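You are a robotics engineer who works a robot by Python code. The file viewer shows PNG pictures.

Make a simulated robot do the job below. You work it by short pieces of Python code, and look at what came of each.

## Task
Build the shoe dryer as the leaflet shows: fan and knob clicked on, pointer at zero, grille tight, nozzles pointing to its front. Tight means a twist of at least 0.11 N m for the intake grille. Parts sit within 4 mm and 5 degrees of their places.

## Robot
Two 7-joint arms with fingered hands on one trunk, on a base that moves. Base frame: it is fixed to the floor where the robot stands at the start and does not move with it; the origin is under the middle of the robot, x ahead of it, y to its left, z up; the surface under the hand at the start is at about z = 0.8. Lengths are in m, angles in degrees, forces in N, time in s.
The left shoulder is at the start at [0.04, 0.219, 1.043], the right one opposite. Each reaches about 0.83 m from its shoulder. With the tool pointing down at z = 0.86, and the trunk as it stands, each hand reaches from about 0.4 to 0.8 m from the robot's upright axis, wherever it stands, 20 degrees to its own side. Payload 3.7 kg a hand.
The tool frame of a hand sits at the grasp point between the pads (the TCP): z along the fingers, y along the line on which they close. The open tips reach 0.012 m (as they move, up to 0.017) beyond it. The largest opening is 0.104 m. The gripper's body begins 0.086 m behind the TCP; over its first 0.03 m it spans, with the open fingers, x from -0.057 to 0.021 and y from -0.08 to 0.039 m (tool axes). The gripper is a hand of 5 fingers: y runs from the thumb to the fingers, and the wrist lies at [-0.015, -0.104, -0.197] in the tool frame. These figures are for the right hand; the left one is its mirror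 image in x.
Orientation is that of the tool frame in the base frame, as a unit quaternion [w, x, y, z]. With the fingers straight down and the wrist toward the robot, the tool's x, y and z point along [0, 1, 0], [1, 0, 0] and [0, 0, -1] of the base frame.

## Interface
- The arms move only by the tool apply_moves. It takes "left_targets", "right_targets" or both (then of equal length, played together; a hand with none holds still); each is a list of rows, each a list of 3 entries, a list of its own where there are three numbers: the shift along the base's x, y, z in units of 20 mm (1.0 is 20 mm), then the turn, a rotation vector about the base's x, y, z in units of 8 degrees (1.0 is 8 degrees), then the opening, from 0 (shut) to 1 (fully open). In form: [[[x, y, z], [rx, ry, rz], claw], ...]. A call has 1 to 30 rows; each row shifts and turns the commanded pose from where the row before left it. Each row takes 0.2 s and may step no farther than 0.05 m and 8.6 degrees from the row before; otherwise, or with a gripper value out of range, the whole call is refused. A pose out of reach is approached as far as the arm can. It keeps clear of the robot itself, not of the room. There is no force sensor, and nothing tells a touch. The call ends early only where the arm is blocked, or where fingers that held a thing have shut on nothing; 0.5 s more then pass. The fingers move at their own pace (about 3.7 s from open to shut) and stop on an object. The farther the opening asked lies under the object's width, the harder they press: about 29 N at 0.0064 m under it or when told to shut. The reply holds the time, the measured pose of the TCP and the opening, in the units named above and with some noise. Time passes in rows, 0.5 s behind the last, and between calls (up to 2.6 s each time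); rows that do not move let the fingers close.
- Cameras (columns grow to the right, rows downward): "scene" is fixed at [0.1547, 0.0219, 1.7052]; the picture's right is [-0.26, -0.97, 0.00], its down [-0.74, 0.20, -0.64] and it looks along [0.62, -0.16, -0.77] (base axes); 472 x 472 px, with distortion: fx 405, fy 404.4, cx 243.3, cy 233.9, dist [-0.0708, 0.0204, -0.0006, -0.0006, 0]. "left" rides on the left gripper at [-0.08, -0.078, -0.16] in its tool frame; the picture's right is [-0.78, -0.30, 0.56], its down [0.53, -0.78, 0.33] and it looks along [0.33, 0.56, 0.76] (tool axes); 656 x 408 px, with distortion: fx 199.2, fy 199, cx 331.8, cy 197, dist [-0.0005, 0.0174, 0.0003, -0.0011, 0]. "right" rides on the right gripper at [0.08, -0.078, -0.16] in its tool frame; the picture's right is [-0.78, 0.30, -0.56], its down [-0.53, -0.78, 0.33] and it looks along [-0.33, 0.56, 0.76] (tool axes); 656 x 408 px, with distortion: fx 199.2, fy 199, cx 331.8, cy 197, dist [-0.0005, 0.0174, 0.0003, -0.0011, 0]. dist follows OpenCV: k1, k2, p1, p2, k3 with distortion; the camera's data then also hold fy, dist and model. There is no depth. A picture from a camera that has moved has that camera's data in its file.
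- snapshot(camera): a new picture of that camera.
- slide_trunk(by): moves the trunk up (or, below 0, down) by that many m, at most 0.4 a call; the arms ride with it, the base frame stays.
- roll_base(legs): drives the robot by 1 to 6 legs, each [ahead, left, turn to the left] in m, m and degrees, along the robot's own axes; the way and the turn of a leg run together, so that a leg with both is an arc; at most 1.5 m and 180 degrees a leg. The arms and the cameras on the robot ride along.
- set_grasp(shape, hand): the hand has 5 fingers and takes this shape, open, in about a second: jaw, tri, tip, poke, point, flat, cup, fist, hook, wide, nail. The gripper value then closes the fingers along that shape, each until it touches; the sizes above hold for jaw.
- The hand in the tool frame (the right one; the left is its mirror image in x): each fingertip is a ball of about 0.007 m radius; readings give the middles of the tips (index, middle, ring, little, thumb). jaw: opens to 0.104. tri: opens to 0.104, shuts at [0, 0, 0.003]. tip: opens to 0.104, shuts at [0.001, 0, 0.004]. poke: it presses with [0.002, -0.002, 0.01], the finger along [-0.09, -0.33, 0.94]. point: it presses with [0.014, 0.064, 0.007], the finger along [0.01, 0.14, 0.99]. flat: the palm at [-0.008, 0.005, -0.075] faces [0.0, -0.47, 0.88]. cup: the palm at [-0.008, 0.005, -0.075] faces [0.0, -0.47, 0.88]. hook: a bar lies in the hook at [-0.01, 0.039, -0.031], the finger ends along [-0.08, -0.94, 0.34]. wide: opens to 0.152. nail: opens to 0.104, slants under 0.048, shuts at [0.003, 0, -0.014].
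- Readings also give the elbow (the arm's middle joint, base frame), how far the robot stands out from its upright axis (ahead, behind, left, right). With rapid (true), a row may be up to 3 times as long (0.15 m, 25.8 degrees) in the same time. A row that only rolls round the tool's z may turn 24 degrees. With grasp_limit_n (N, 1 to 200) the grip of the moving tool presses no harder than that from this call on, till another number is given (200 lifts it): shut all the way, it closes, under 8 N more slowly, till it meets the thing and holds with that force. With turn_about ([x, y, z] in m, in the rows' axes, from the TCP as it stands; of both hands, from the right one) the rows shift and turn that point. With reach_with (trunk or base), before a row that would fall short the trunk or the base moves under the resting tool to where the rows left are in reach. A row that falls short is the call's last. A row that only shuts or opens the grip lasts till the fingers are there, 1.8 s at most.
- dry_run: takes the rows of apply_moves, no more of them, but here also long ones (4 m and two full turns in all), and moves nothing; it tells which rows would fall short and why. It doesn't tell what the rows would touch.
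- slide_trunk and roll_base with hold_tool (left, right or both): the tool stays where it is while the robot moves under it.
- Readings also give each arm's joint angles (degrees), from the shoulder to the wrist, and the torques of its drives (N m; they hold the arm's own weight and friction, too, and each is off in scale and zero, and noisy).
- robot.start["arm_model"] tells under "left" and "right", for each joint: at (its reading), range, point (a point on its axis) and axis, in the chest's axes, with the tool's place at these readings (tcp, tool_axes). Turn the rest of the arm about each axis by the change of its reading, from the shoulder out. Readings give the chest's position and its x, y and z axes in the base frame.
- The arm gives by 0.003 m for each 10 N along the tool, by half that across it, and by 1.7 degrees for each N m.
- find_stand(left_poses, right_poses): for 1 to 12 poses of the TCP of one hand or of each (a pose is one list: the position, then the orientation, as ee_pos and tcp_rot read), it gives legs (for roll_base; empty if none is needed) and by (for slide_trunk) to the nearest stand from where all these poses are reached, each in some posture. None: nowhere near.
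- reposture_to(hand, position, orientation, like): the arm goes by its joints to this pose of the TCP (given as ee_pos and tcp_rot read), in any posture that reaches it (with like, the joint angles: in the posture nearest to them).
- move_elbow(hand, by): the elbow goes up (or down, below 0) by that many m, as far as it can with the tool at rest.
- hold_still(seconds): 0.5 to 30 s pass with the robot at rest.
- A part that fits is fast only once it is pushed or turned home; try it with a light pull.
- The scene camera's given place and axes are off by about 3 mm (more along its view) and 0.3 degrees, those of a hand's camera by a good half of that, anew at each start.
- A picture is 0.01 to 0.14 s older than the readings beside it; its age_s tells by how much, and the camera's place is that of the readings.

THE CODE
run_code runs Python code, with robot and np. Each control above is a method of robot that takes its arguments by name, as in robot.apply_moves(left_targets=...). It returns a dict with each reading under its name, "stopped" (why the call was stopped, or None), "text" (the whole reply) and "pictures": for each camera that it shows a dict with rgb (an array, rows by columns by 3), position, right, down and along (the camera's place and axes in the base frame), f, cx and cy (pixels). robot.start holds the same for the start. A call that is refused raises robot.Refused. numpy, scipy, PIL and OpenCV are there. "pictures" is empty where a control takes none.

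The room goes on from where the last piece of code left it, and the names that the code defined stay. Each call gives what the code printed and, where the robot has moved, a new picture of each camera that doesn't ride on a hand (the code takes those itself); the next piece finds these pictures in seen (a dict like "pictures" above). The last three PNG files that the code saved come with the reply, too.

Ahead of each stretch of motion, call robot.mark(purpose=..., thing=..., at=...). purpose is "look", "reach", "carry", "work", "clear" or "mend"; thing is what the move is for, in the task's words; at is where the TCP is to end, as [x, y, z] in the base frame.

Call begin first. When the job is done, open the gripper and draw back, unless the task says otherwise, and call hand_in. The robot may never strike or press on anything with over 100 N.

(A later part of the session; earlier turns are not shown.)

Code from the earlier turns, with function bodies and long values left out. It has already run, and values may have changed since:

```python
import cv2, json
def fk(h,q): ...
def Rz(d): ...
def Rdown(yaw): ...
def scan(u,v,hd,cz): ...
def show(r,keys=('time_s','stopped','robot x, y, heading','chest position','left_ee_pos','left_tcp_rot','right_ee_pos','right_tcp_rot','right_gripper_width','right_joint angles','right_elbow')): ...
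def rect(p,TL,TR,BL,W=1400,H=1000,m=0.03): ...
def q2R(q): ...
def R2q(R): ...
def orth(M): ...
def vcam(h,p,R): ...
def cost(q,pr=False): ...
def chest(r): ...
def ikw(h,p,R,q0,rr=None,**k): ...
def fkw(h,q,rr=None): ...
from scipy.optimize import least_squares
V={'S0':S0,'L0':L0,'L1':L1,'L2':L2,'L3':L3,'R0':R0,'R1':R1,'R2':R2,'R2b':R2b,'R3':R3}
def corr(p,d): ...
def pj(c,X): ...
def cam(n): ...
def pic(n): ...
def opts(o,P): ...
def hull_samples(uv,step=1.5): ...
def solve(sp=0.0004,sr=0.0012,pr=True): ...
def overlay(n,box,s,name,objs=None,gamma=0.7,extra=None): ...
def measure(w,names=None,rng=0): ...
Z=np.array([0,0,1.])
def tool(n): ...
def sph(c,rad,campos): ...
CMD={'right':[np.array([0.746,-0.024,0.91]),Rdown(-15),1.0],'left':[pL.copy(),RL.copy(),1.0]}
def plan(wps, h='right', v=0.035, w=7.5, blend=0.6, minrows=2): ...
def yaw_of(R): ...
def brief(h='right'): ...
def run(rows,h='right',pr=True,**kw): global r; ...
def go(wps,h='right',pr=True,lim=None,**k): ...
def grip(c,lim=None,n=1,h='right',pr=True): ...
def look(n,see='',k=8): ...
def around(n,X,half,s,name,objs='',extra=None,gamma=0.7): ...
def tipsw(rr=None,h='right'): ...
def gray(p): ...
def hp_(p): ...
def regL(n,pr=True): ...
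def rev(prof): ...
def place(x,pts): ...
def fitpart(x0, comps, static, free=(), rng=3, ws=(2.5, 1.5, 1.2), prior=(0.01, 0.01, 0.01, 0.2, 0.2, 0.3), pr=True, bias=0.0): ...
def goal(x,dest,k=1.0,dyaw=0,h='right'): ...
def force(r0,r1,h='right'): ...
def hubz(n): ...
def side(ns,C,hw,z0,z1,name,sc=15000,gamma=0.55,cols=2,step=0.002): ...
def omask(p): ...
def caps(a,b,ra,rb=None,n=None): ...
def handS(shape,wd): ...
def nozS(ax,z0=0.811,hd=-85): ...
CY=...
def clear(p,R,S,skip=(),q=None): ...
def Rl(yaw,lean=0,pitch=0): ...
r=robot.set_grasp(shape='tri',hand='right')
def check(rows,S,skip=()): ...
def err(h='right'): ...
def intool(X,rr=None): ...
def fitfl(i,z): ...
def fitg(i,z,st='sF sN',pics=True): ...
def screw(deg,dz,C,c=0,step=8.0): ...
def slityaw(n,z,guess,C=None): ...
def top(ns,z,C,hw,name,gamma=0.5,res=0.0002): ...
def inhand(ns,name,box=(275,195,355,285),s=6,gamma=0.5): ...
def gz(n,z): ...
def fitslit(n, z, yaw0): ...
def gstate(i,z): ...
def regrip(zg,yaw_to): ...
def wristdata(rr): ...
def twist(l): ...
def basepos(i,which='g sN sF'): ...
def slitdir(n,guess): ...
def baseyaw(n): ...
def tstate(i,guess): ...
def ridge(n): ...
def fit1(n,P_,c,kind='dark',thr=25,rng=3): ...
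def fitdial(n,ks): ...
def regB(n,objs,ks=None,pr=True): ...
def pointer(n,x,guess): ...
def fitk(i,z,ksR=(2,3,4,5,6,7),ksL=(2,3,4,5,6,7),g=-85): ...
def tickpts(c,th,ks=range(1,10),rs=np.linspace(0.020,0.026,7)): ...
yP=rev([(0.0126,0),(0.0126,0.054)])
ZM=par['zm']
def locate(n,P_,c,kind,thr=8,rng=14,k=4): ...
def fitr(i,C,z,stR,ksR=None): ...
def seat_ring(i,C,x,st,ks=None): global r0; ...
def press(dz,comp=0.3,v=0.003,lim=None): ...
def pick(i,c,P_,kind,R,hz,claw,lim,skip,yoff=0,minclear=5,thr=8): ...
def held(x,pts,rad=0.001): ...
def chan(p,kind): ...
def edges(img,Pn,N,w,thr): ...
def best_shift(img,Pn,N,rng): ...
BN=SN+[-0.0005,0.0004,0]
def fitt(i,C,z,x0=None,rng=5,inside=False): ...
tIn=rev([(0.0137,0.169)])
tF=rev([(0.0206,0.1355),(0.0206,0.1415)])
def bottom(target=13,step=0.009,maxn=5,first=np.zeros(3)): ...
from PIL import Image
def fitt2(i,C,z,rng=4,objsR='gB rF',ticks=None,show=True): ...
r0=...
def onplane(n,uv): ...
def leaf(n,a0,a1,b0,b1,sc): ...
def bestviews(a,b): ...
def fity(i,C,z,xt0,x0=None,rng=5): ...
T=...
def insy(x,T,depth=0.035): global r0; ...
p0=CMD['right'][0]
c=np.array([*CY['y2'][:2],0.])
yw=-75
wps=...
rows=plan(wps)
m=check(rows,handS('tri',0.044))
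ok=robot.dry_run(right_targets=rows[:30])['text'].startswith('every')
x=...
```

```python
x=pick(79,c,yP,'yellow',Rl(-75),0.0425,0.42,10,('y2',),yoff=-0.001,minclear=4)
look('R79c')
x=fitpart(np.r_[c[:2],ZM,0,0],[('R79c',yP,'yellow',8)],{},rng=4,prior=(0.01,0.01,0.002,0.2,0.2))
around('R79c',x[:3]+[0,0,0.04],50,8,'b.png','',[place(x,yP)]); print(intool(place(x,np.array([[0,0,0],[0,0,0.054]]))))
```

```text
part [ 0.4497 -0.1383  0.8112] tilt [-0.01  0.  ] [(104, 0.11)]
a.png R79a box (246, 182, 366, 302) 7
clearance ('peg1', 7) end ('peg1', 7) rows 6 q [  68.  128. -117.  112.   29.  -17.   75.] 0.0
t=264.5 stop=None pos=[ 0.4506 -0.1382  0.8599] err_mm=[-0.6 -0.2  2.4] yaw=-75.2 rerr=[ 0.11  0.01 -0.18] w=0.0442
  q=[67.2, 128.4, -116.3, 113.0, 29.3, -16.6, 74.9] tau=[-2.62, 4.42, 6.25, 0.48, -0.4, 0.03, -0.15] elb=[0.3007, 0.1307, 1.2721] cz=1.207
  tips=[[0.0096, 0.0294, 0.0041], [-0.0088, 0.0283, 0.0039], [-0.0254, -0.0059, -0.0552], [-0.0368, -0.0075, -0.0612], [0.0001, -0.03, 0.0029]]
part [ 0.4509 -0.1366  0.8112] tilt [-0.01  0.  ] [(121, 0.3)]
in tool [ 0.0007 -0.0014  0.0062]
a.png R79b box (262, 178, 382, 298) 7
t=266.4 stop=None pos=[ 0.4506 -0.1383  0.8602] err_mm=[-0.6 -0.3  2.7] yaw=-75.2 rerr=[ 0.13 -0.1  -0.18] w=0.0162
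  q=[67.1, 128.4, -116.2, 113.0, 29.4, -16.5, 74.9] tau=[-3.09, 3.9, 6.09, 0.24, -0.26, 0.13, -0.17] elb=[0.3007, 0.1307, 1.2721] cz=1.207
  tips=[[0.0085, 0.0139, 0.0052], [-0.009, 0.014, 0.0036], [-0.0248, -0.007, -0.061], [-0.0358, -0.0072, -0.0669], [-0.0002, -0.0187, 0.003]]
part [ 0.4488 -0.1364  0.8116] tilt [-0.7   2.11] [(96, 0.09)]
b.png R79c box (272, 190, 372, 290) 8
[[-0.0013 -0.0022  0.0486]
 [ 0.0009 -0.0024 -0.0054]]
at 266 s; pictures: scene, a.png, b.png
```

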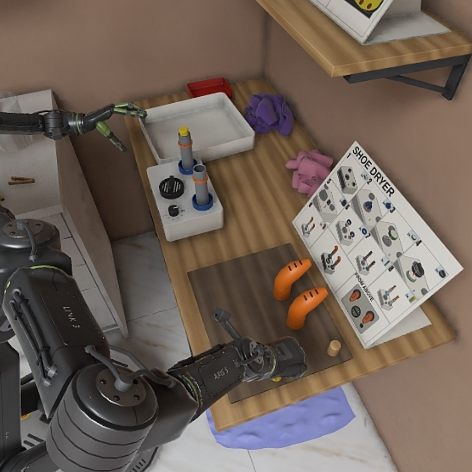

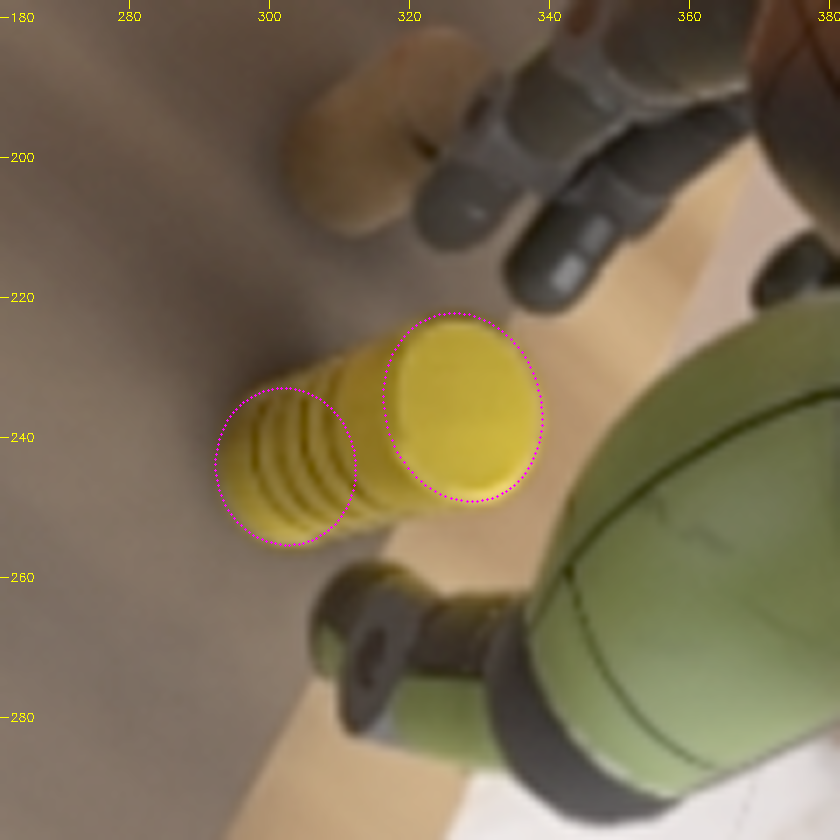

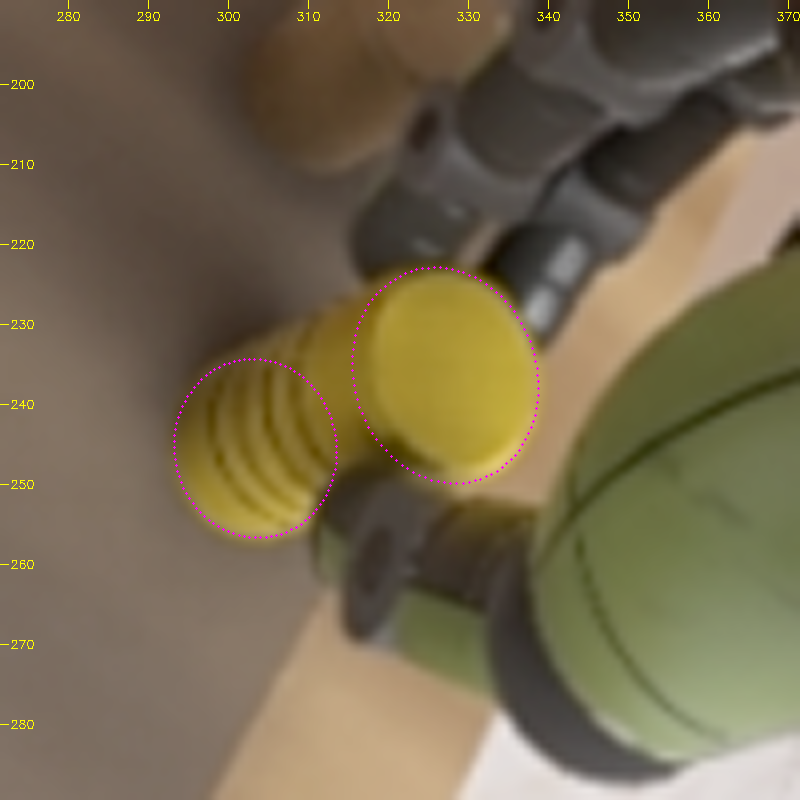

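```python
CY.pop('y2'); TFt=T.copy()
S=np.r_[handS('tri',0.022),held(x,yP)]
xm=place(x,np.array([[0,0,0.04]]))[0]-[0,0,0.04]
pg,Rg=goal(np.r_[xm-err(),0,0],[0.949,-0.078,1.015],dyaw=30); pg=pg-np.array([-0.0005,-0.0013,0.0025])
p0=CMD['right'][0]
wps=[(p0+[0.002,0.001,0.035],None,0,0.015),([0.60,-0.12,0.985],Rl(-65),0,0.04),([0.84,-0.09,1.078],Rl(-48),0,0.04),(pg+[-0.02,-0.002,0.02],Rg,0,0.04),(pg,Rg,0,0.014)]
rows=plan(wps); m=check(rows,S); ok=robot.dry_run(right_targets=rows[:30])['text'].startswith('every'); print(ok,pg); check(rows,S,('TN','peg1'))
if ok and m>=5:
    robot.mark(purpose='carry',thing='second yellow cartridge into the near tube',at=[0.951,-0.079,1.015])
    run(rows); xn,T,x=fity(80,BN,1.015,np.r_[0.949,-0.0776,0.835,0,0])
```

```text
clearance ('TN', 6) end ('TN', 6) rows 20 q [  57.   47.  -35.  109.   45. -100.   45.] 0.0
True [ 0.9509 -0.0786  1.0611]
clearance ('n2', 73) end ('gB', 114) rows 20 q [  57.   47.  -35.  109.   45. -100.   45.] 0.0
t=271.4 stop=None pos=[ 0.9499 -0.0807  1.0634] err_mm=[-1.  -2.1  2.3] yaw=-45.1 rerr=[-0.11 -0.04 -0.08] w=0.016
  q=[-38.3, 134.8, 30.4, 109.9, 78.7, -46.4, 73.6] tau=[12.36, 3.78, 7.0, -3.14, -0.78, 0.23, -0.17] elb=[0.5947, -0.0218, 1.3787] cz=1.2081
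  tips=[[0.0085, 0.0139, 0.0052], [-0.009, 0.014, 0.0036], [-0.0247, -0.0054, -0.0659], [-0.0373, -0.0058, -0.0698], [-0.0002, -0.0187, 0.003]]
regB R80 [0.57 0.53 0.38] [-0.1   0.14 -0.04] ([(161, 0.11), (86, 0.31)], array([0., 0.]))
regB L80 [-0.06 -1.16  0.06] [ 0.1   0.03 -0.04] ([(119, 0.24), (89, 0.24), (89, 0.28)], array([0.009 , 0.0043]))
part [ 0.9494 -0.0777  0.8351] tilt [ 0.15 -0.31] [(53, 0.56), (53, 0.12), (138, 0.16)]
part [ 0.9472 -0.0789  1.0143] tilt [0.67 1.69] [(98, 0.18), (78, 0.31)]
tube top [ 0.9485 -0.0782  1.0041] offset mm [-1.29 -0.68 10.22]
b.png R80 box (257, 210, 347, 280) 11
c.png L80 box (444, 100, 534, 190) 9
at 271 s; pictures: scene, b.png, c.png
```

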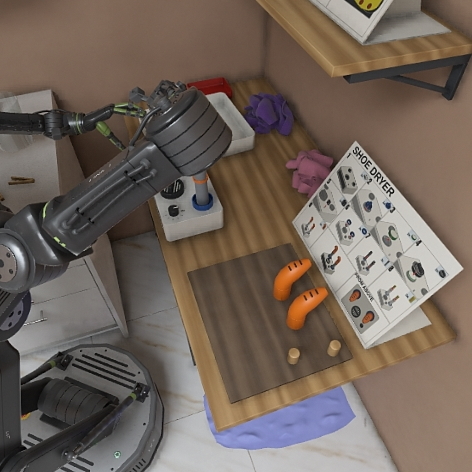

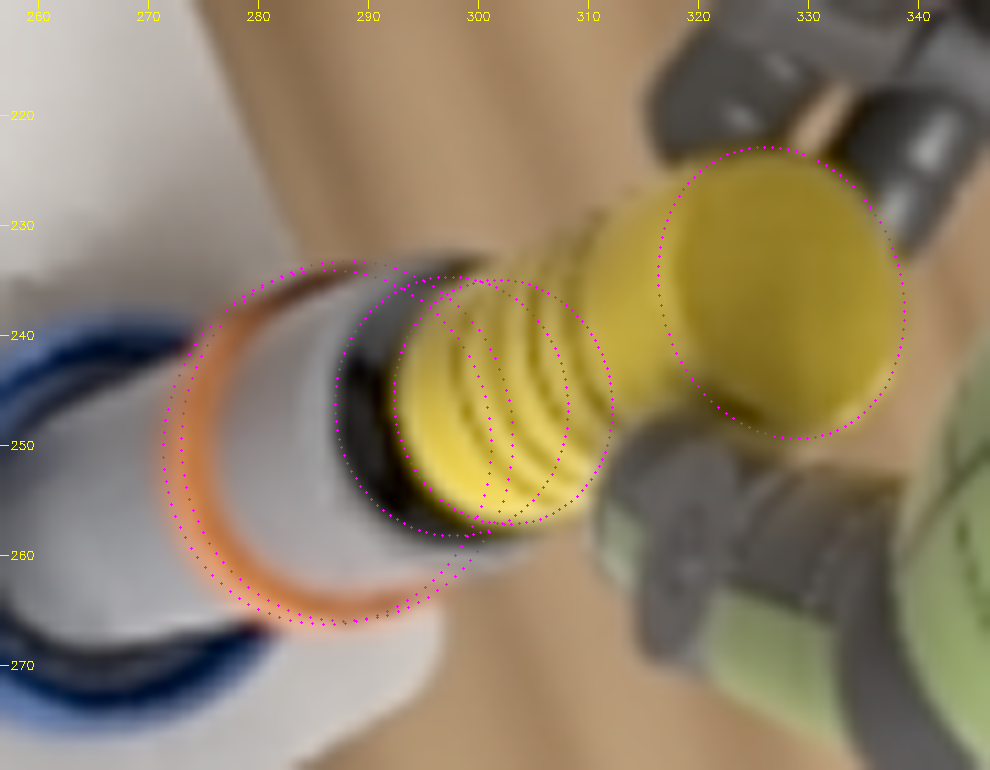

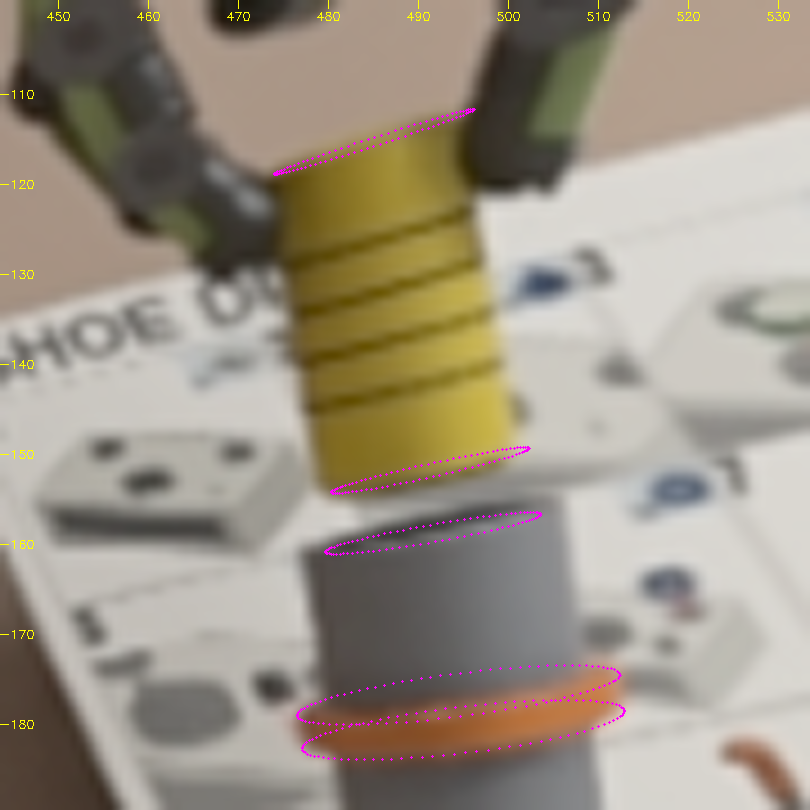

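```python
R_,L_='R80','L80'
x=fitpart(x+[0.0014,0.001,0,0.02,-0.025],[(R_,yP,'any',8),(L_,yP,'any',8)],{},rng=0)
print(((x[:3]-T)*1000).round(2)); ex=[place(xn,q) for q in(tF,tIn)]+[place(x,yP)]
around(R_,T+[0,0,0.01],(45,35),11,'b.png','',ex); around(L_,T+[0,0,0.02],(45,45),9,'c.png','',ex)
```

```text
part [ 0.9479 -0.0796  1.0143] tilt [0.65 2.44] [(97, 0.45), (101, 0.29)]
[-0.52 -1.4  10.19]
b.png R80 box (257, 210, 347, 280) 11
c.png L80 box (444, 100, 534, 190) 9
at 271 s; pictures: b.png, c.png
```

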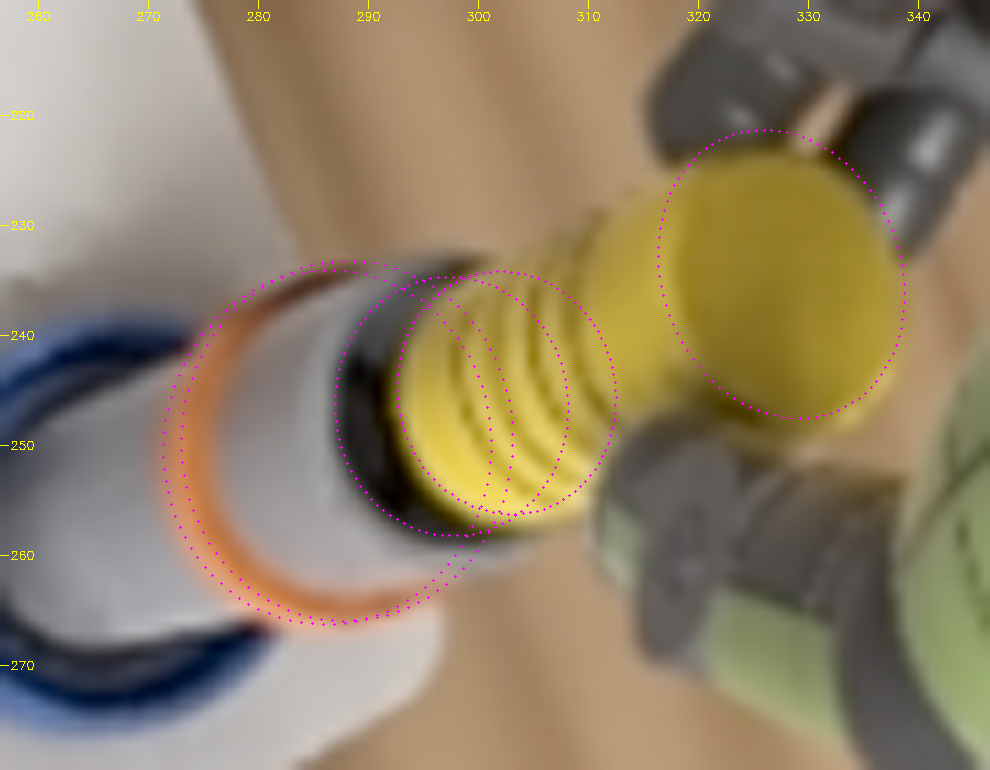

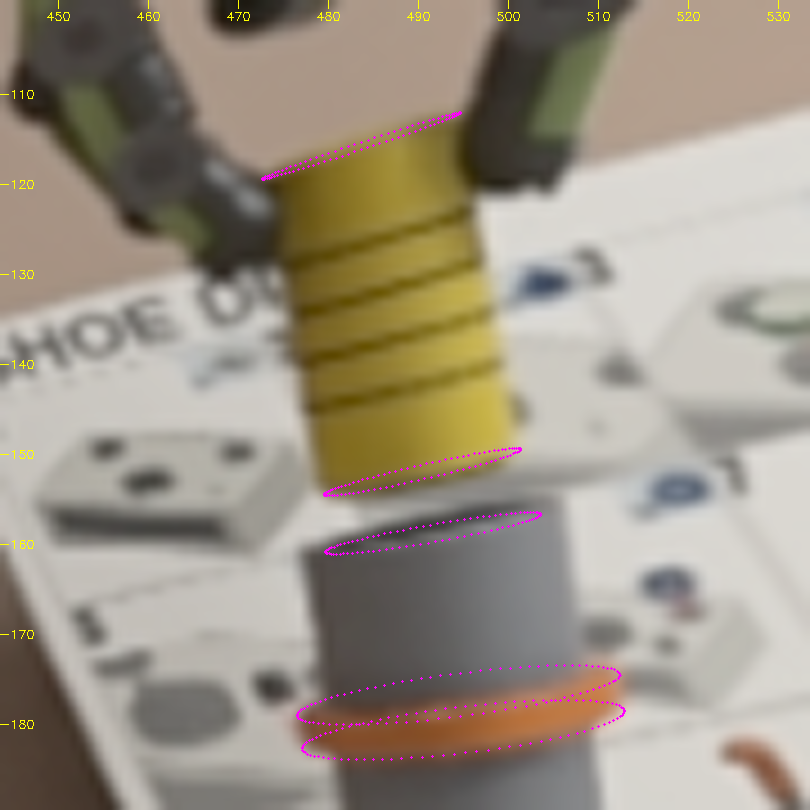

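```python
x=np.r_[0.9477,-0.0791,1.0143,np.radians(0.6),np.radians(1.3)]
ok=insy(x,T,0.038)
if ok and err()[2]<0.0045:
    robot.mark(purpose='clear',thing='second yellow cartridge',at=[0.95,-0.079,1.05]); grip(0.6)
look('R81');look('L81'); around('R81',T+[0,0,0.0],(45,35),11,'b.png'); around('L81',(T+TFt)/2,(85,45),7,'c.png')
```

```text
t=272.9 stop=None pos=[ 0.95   -0.0796  1.0475] err_mm=[-0.8 -2.3  2.5] yaw=-45.2 rerr=[ 0.3  -0.03 -0.18] w=0.016
  q=[-40.0, 134.0, 29.7, 111.5, 73.4, -44.9, 78.3] tau=[11.98, 3.62, 6.87, -2.73, -0.83, 0.14, -0.16] elb=[0.5973, -0.0242, 1.3709] cz=1.2081
  tips=[[0.0085, 0.0139, 0.0052], [-0.009, 0.014, 0.0036], [-0.0247, -0.0054, -0.0659], [-0.0373, -0.0058, -0.0698], [-0.0002, -0.0187, 0.003]]
[-0.1 -0.1 -0.5]
t=274.9 stop=None pos=[ 0.9493 -0.0773  1.016 ] err_mm=[-1.5 -0.   3. ] yaw=-45.2 rerr=[ 0.2  -0.07 -0.18] w=0.0167
  q=[-44.5, 134.1, 29.3, 111.9, 66.5, -43.3, 84.0] tau=[10.94, 3.22, 6.12, -1.81, -0.53, 0.04, -0.16] elb=[0.6031, -0.0316, 1.3609] cz=1.2081
  tips=[[0.0106, 0.0142, 0.0051], [-0.009, 0.014, 0.0036], [-0.0258, -0.0044, -0.065], [-0.0373, -0.0058, -0.0698], [0.0, -0.0201, 0.0039]]
[-1.4  1.  -2.1]
t=276.4 stop=None pos=[ 0.9493 -0.0778  1.0153] err_mm=[-1.5 -0.5  2.3] yaw=-45.2 rerr=[ 0.3  -0.03 -0.18] w=0.062
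  q=[-44.7, 134.1, 29.2, 111.9, 66.3, -43.3, 84.2] tau=[12.71, 3.76, 6.92, -2.61, -0.68, 0.05, -0.17] elb=[0.6016, -0.0329, 1.3573] cz=1.2081
  tips=[[0.0085, 0.0376, 0.0039], [-0.0091, 0.0381, 0.004], [-0.025, -0.0085, -0.056], [-0.037, -0.0079, -0.0628], [-0.0004, -0.0389, 0.0034]]
b.png R81 box (277, 203, 367, 273) 11
c.png L81 box (352, 125, 522, 215) 7
at 276 s; pictures: scene, b.png, c.png
```

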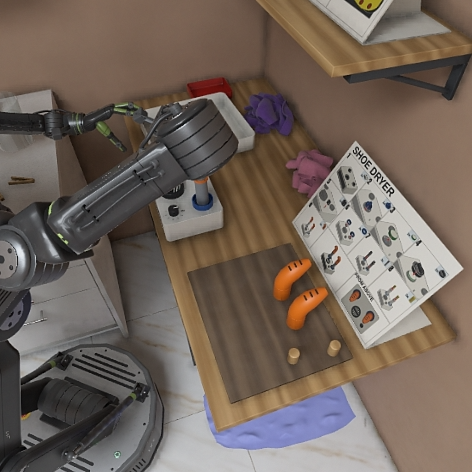

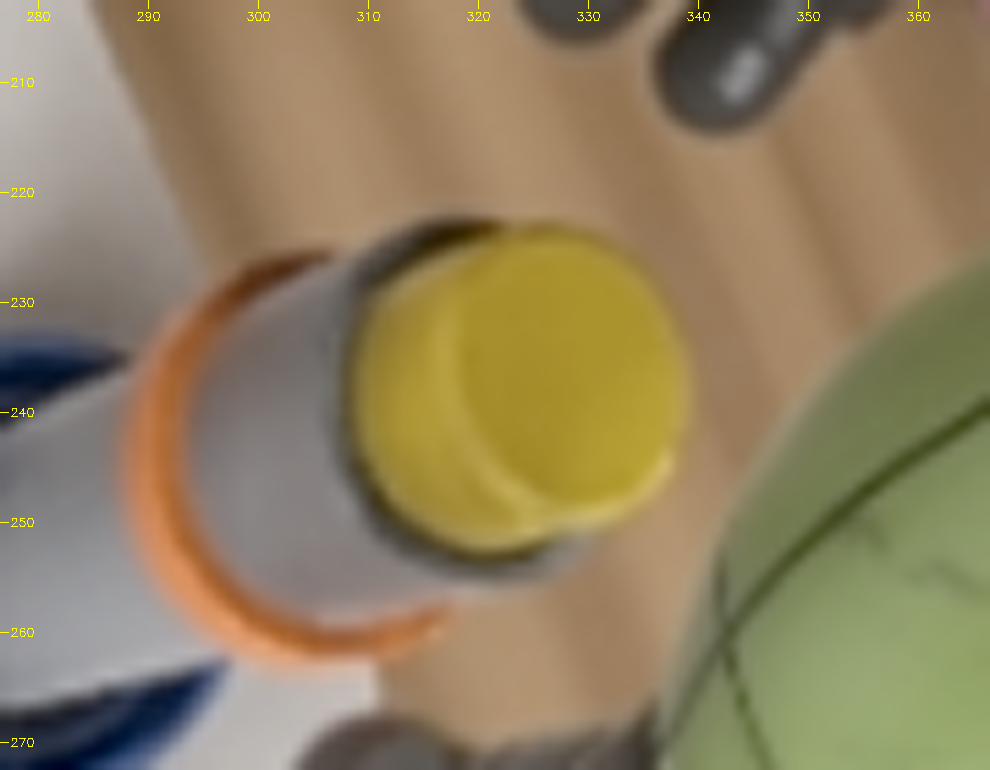

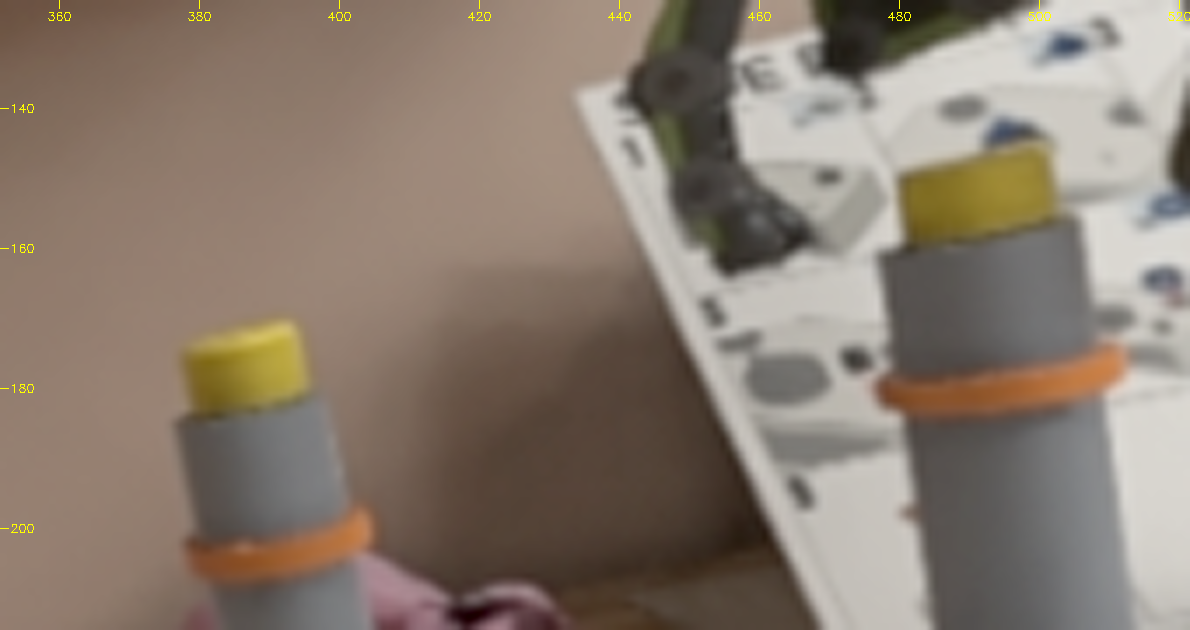

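```python
TNt=T.copy(); CY['YN']=(T[0],T[1],0.013,1.021); CY['TN']=(T[0],T[1],0.017,1.005)
nv=[]
for n in V:
    if n[0]!='R': continue
    C=cam(n); X=np.array([[0.6485,-0.215,0.815],[0.6485,-0.215,0.92],[0.654,-0.28,0.925],[0.564,-0.2225,0.815],[0.564,-0.2225,0.92],[0.57,-0.29,0.925]])
    if ((X-C[0])@C[1].T)[:,2].min()<0.03: continue
    u=pj(C,X); ins=(u[:,0]>15)&(u[:,0]<640)&(u[:,1]>15)&(u[:,1]<393)&~((u[:,0]>300)&(u[:,1]>160))
    if ins[:3].all() or ins[3:].all(): nv.append((n,bool(ins[:3].all()),bool(ins[3:].all()),C[0].round(2).tolist()))
for a in nv: print(a)
```

```text
('R0', True, True, [0.3, -0.23, 1.31])
('R1', True, False, [0.34, 0.07, 1.31])
('R40', False, True, [0.69, -0.18, 0.99])
('R55a', False, True, [0.57, 0.02, 1.01])
('R60a', True, True, [0.53, -0.09, 1.16])
('R60b', True, True, [0.52, -0.09, 1.13])
('R61', True, True, [0.52, -0.09, 1.13])
('R69', True, True, [0.52, -0.19, 1.17])
('R70a', True, True, [0.52, -0.19, 1.17])
('R70b', True, True, [0.52, -0.18, 1.13])
('R70c', True, True, [0.52, -0.18, 1.13])
('R74b', True, False, [0.55, 0.03, 1.02])
('R74c', True, False, [0.55, 0.03, 1.02])
('R78', False, True, [0.51, -0.05, 1.05])
('R79a', False, True, [0.51, -0.05, 1.05])
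('R79b', False, True, [0.51, -0.04, 1.02])
('R79c', False, True, [0.51, -0.04, 1.02])
at 276 s; pictures: none, as the robot has not moved
```

```python
from matplotlib.path import Path as MP
```

```text
Traceback (most recent call last):
  File "code104", line 1, in <module>
    from matplotlib.path import Path as MP
ModuleNotFoundError: No module named 'matplotlib'
at 276 s; pictures: none, as the robot has not moved
```

```python
def upv(n,C,hw=0.075,sc=1300):
    c=cam(n); d=C-c[0]; d/=np.linalg.norm(d); e=np.cross(d,Z); e/=np.linalg.norm(e); u=np.cross(e,d)
    a,b=np.meshgrid(np.linspace(-hw,hw,int(2*hw*sc)),np.linspace(hw,-hw,int(2*hw*sc)))
    X=C+a.reshape(-1,1)*e+b.reshape(-1,1)*u; uv=pj(c,X).astype(np.float32); uv[((X-c[0])@c[1].T)[:,2]<0.02]=-5
    return cv2.remap(V[n]['rgb'],uv[:,0].reshape(a.shape),uv[:,1].reshape(a.shape),cv2.INTER_CUBIC)
for j,(C,fn) in enumerate(((np.array([0.650,-0.235,0.875]),'a.png'),(np.array([0.566,-0.243,0.875]),'b.png'))):
    ims=[];last=[]
    for n in V:
        c=cam(n)
        if any(np.linalg.norm(c[0]-l)<0.025 for l in last): continue
        im=upv(n,C); f=im.astype(float); fr=((f[...,0]>1.6*f[...,1])&(f[...,0]>2.6*f[...,2])&(f[...,0]>70)).mean()
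        if fr>0.08: last.append(c[0]); im=np.ascontiguousarray(im); cv2.putText(im,n,(2,14),0,0.5,(0,255,255),1); ims.append(im)
    while len(ims)%7: ims.append(ims[0]*0)
    Image.fromarray(np.vstack([np.hstack(ims[i:i+7]) for i in range(0,len(ims),7)])).save(fn)
```

```text
at 276 s; pictures: a.png, b.png
```

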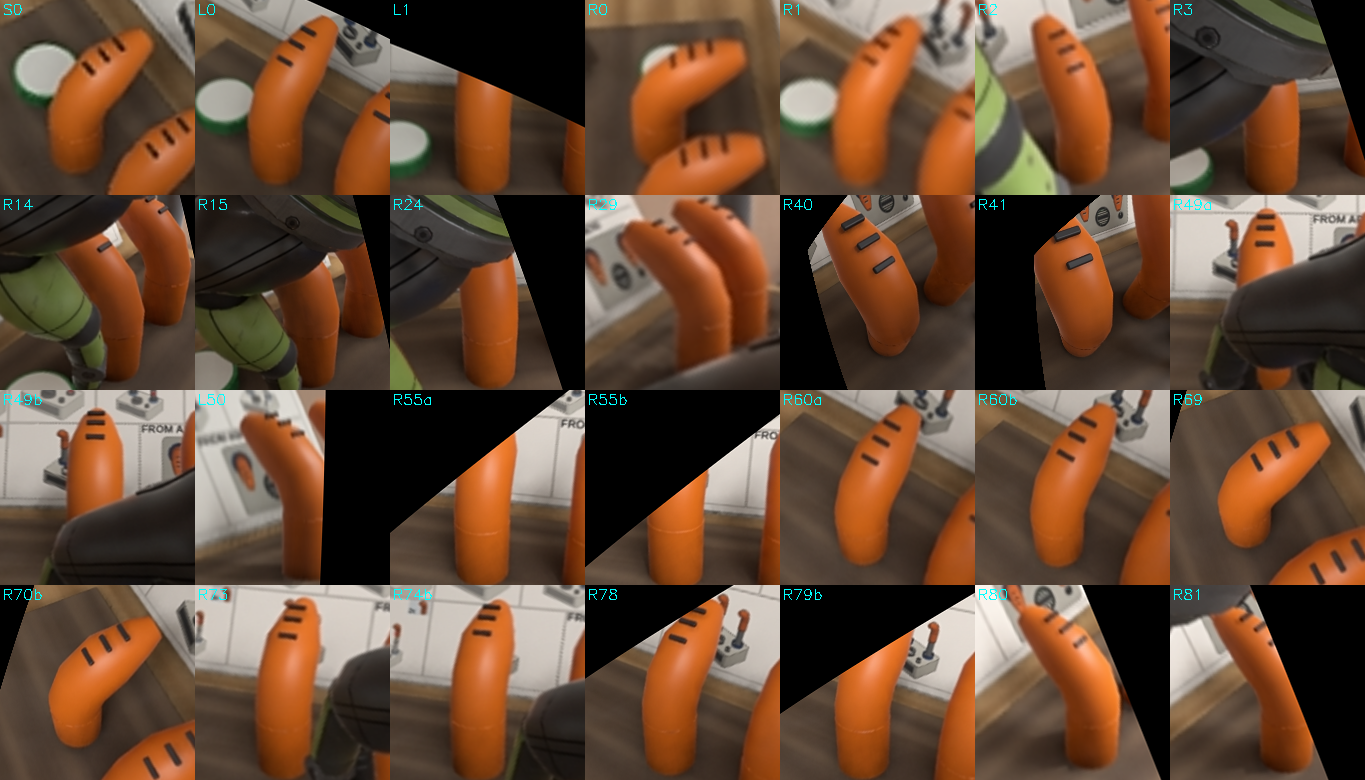

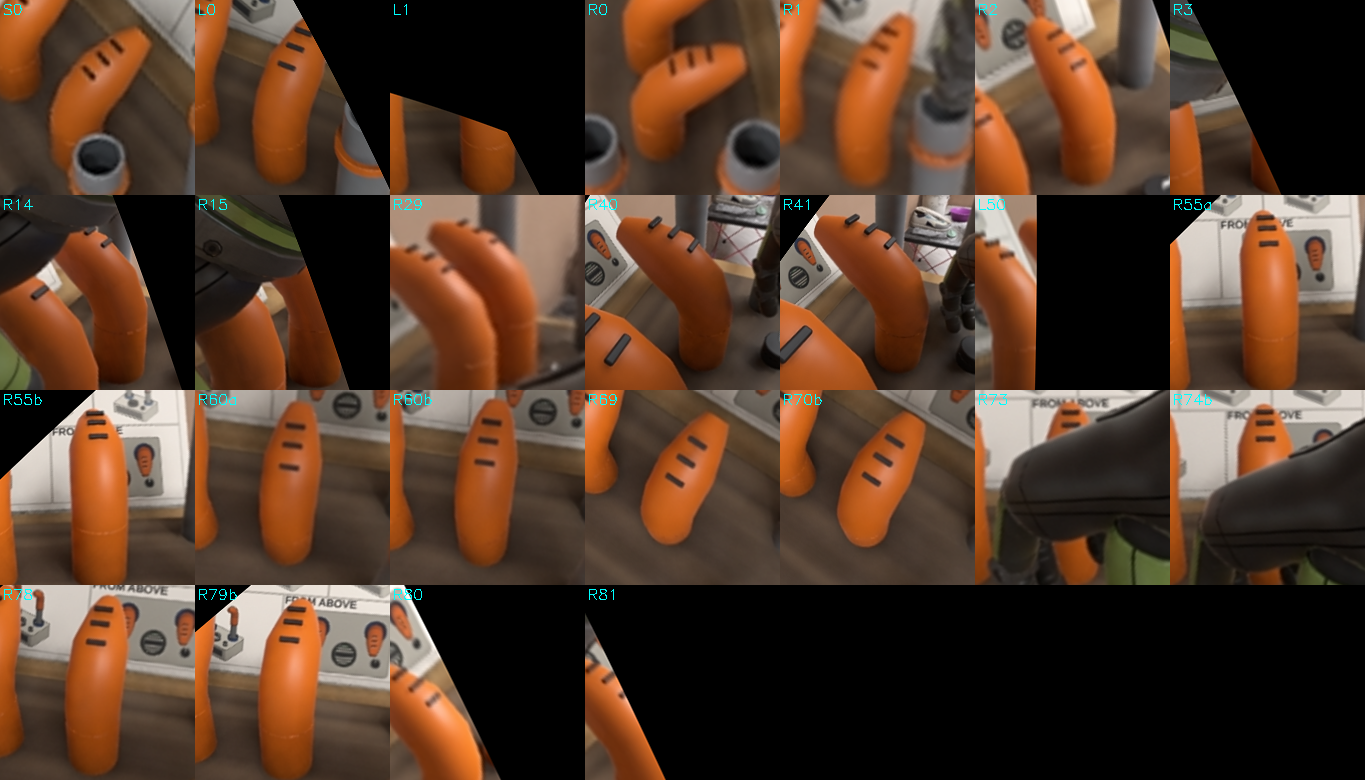

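```python
an=np.linspace(0,2*np.pi,48,endpoint=False)
def nrings(sh):
    R0,h0=sh[:2]; K=[(0,0,R0,0),(0,h0,R0,0)]+[tuple(k) for k in sh[2:].reshape(-1,4)]
    return [np.c_[s+rr*np.cos(an)*np.cos(t),rr*np.sin(an),z-rr*np.cos(an)*np.sin(t)] for s,z,rr,t in K]
def nsegs(sh):
    G=nrings(sh); return [np.r_[G[i],G[i+1]] for i in range(len(G)-1)]
def nsamp(c,x,segs):
    U=[pj(c,place(x,s)) for s in segs]; Hs=[cv2.convexHull(u.astype(np.float32)) for u in U]; out=[]
    for i,u in enumerate(U):
        Pn,N=hull_samples(u,1.0); Q=Pn+0.3*N
        k=np.array([all(cv2.pointPolygonTest(Hs[j],(float(a),float(b)),False)<0 for j in range(len(U)) if j!=i) for a,b in Q]); out.append((Pn[k],N[k]))
    return out
def nedges(n,x,segs,w,flt=None,shift=0):
    o=[]; f=V[n]['rgbf']; H_,W_=f.shape[:2]
    def isor(P):
        I=f[np.clip(P[:,1].round().astype(int),0,H_-1),np.clip(P[:,0].round().astype(int),0,W_-1)]; return (I[:,0]>1.55*I[:,1])&(I[:,0]>2.3*I[:,2])&(I[:,0]>35)
    for i,(Pn,N) in enumerate(nsamp(cam(n),x,segs)):
        if flt is not None and len(Pn): k=flt(Pn,N,i); Pn,N=Pn[k],N[k]
        if len(Pn)==0: continue
        e,N=edges(f,Pn+shift,N,w,7)
        if len(e)==0: continue
        k=isor(e-2.5*N)&~isor(e+3*N)
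        if k.any(): o.append((i,e[k],N[k]))
    return o
sh0=np.r_[0.02,0.033, 0.003,0.058,0.021,0.25, 0.014,0.082,0.021,0.6, 0.036,0.1,0.018,1.0, 0.062,0.108,0.009,1.25]
nx=[np.r_[0.6485,-0.215,ZM,0,0,np.radians(-85)],np.r_[0.564,-0.2225,ZM,0,0,np.radians(-85)]]
vs=[('L0 R2 R60a R60b R69 R70b R73 R74b R78 R80 L50 R55a R40 S66').split(),('L0 R2 R40 R41 R55a R55b R60a R60b R69 R70b R78 R79b R14 S66').split()]
allv=sorted(set(vs[0]+vs[1])); sh=sh0.copy(); off=np.zeros((len(allv),2))
for w in (4,3,2,1.5,1.2):
    sg=nsegs(sh); E=[(j,n,nedges(n,nx[j],sg,w,shift=off[allv.index(n)])) for j in (0,1) for n in vs[j]]; Cs={n:cam(n) for n in allv}
    def f(y,sep=False):
        sg=nsegs(y[:18]); xs=[np.r_[y[18+3*j:20+3*j],ZM,0,0,y[20+3*j]] for j in (0,1)]; of=y[24:].reshape(-1,2); P_=[[place(xx,s) for s in sg] for xx in xs]
        o=[np.concatenate([((pj(Cs[n],P_[j][i])+of[allv.index(n)])@N.T).max(0)-(e*N).sum(1) for i,e,N in ee]) for j,n,ee in E]
        if sep: return o
        o=np.concatenate(o)/0.4; return np.r_[np.sign(o)*np.sqrt(np.log1p(o*o)),(y[:18]-sh0)/np.r_[.003,.002,[.004,.004,.004,.1]*4],4*of.ravel()]
    s=least_squares(f,np.r_[sh,nx[0][[0,1,5]],nx[1][[0,1,5]],off.ravel()],x_scale=np.r_[1e-3,1e-3,[1e-3,1e-3,1e-3,.05]*4,[1e-3,1e-3,.02]*2,[0.5]*off.size],max_nfev=12); y=s.x
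    sh=y[:18]; nx=[np.r_[y[18+3*j:20+3*j],ZM,0,0,y[20+3*j]] for j in (0,1)]; off=y[24:].reshape(-1,2)
print(sh[:2],sh[2:].reshape(-1,4),[(v[:2],np.degrees(v[5])) for v in nx]); print([(n,len(o),round(float(np.median(abs(o))),2)) for (j,n,_),o in zip(E,f(y,True))]); print(dict(zip(allv,off.round(1).tolist())))
NS=nsegs(sh); NR=nrings(sh)
around('R70b',[0.61,-0.24,0.88],(110,90),5,'a.png','',[place(xx,g) for xx in nx for g in NR]); around('R40',[0.566,-0.24,0.885],(110,110),4,'b.png','',[place(nx[1],g) for g in NR]); around('R80',[0.65,-0.24,0.885],(70,70),6,'c.png','',[place(nx[0],g) for g in NR])
```

```text
[0.0211 0.0386] [[ 0.0003  0.0585  0.0208 -0.0393]
 [ 0.0136  0.0808  0.0213  0.4832]
 [ 0.0345  0.0968  0.0196  1.0962]
 [ 0.0635  0.1079  0.0091  1.4172]] [(array([ 0.6494, -0.2157]), np.float64(-85.14812993404404)), (array([ 0.565 , -0.2231]), np.float64(-85.4198383153419))]
[('L0', 320, 0.22), ('R2', 152, 0.25), ('R60a', 232, 0.23), ('R60b', 252, 0.25), ('R69', 269, 0.18), ('R70b', 328, 0.3), ('R73', 218, 0.17), ('R74b', 249, 0.18), ('R78', 267, 0.35), ('R80', 168, 0.16), ('L50', 144, 0.33), ('R55a', 224, 0.2), ('R40', 330, 0.22), ('S66', 144, 0.14), ('L0', 325, 0.18), ('R2', 161, 0.19), ('R40', 285, 0.28), ('R41', 333, 0.25), ('R55a', 280, 0.27), ('R55b', 308, 0.22), ('R60a', 217, 0.14), ('R60b', 230, 0.16), ('R69', 263, 0.25), ('R70b', 289, 0.27), ('R78', 270, 0.3), ('R79b', 294, 0.2), ('R14', 201, 0.18), ('S66', 151, 0.14)]
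{'L0': [-0.1, 0.1], 'L50': [-0.1, 0.2], 'R14': [-0.8, -0.3], 'R2': [-0.2, -0.0], 'R40': [-0.5, 0.4], 'R41': [1.1, 0.7], 'R55a': [0.7, 0.6], 'R55b': [-0.0, 0.7], 'R60a': [-0.2, -0.0], 'R60b': [0.3, -0.1], 'R69': [-0.4, -0.1], 'R70b': [0.9, 1.0], 'R73': [-0.3, -0.2], 'R74b': [-0.4, -0.5], 'R78': [1.1, 0.6], 'R79b': [-0.6, 0.8], 'R80': [0.2, 0.9], 'S66': [-0.0, 0.1]}
a.png R70b box (67, 89, 287, 269) 5
b.png R40 box (186, 33, 406, 253) 4
c.png R80 box (324, 309, 464, 408) 6
at 276 s; pictures: a.png, b.png, c.png
```

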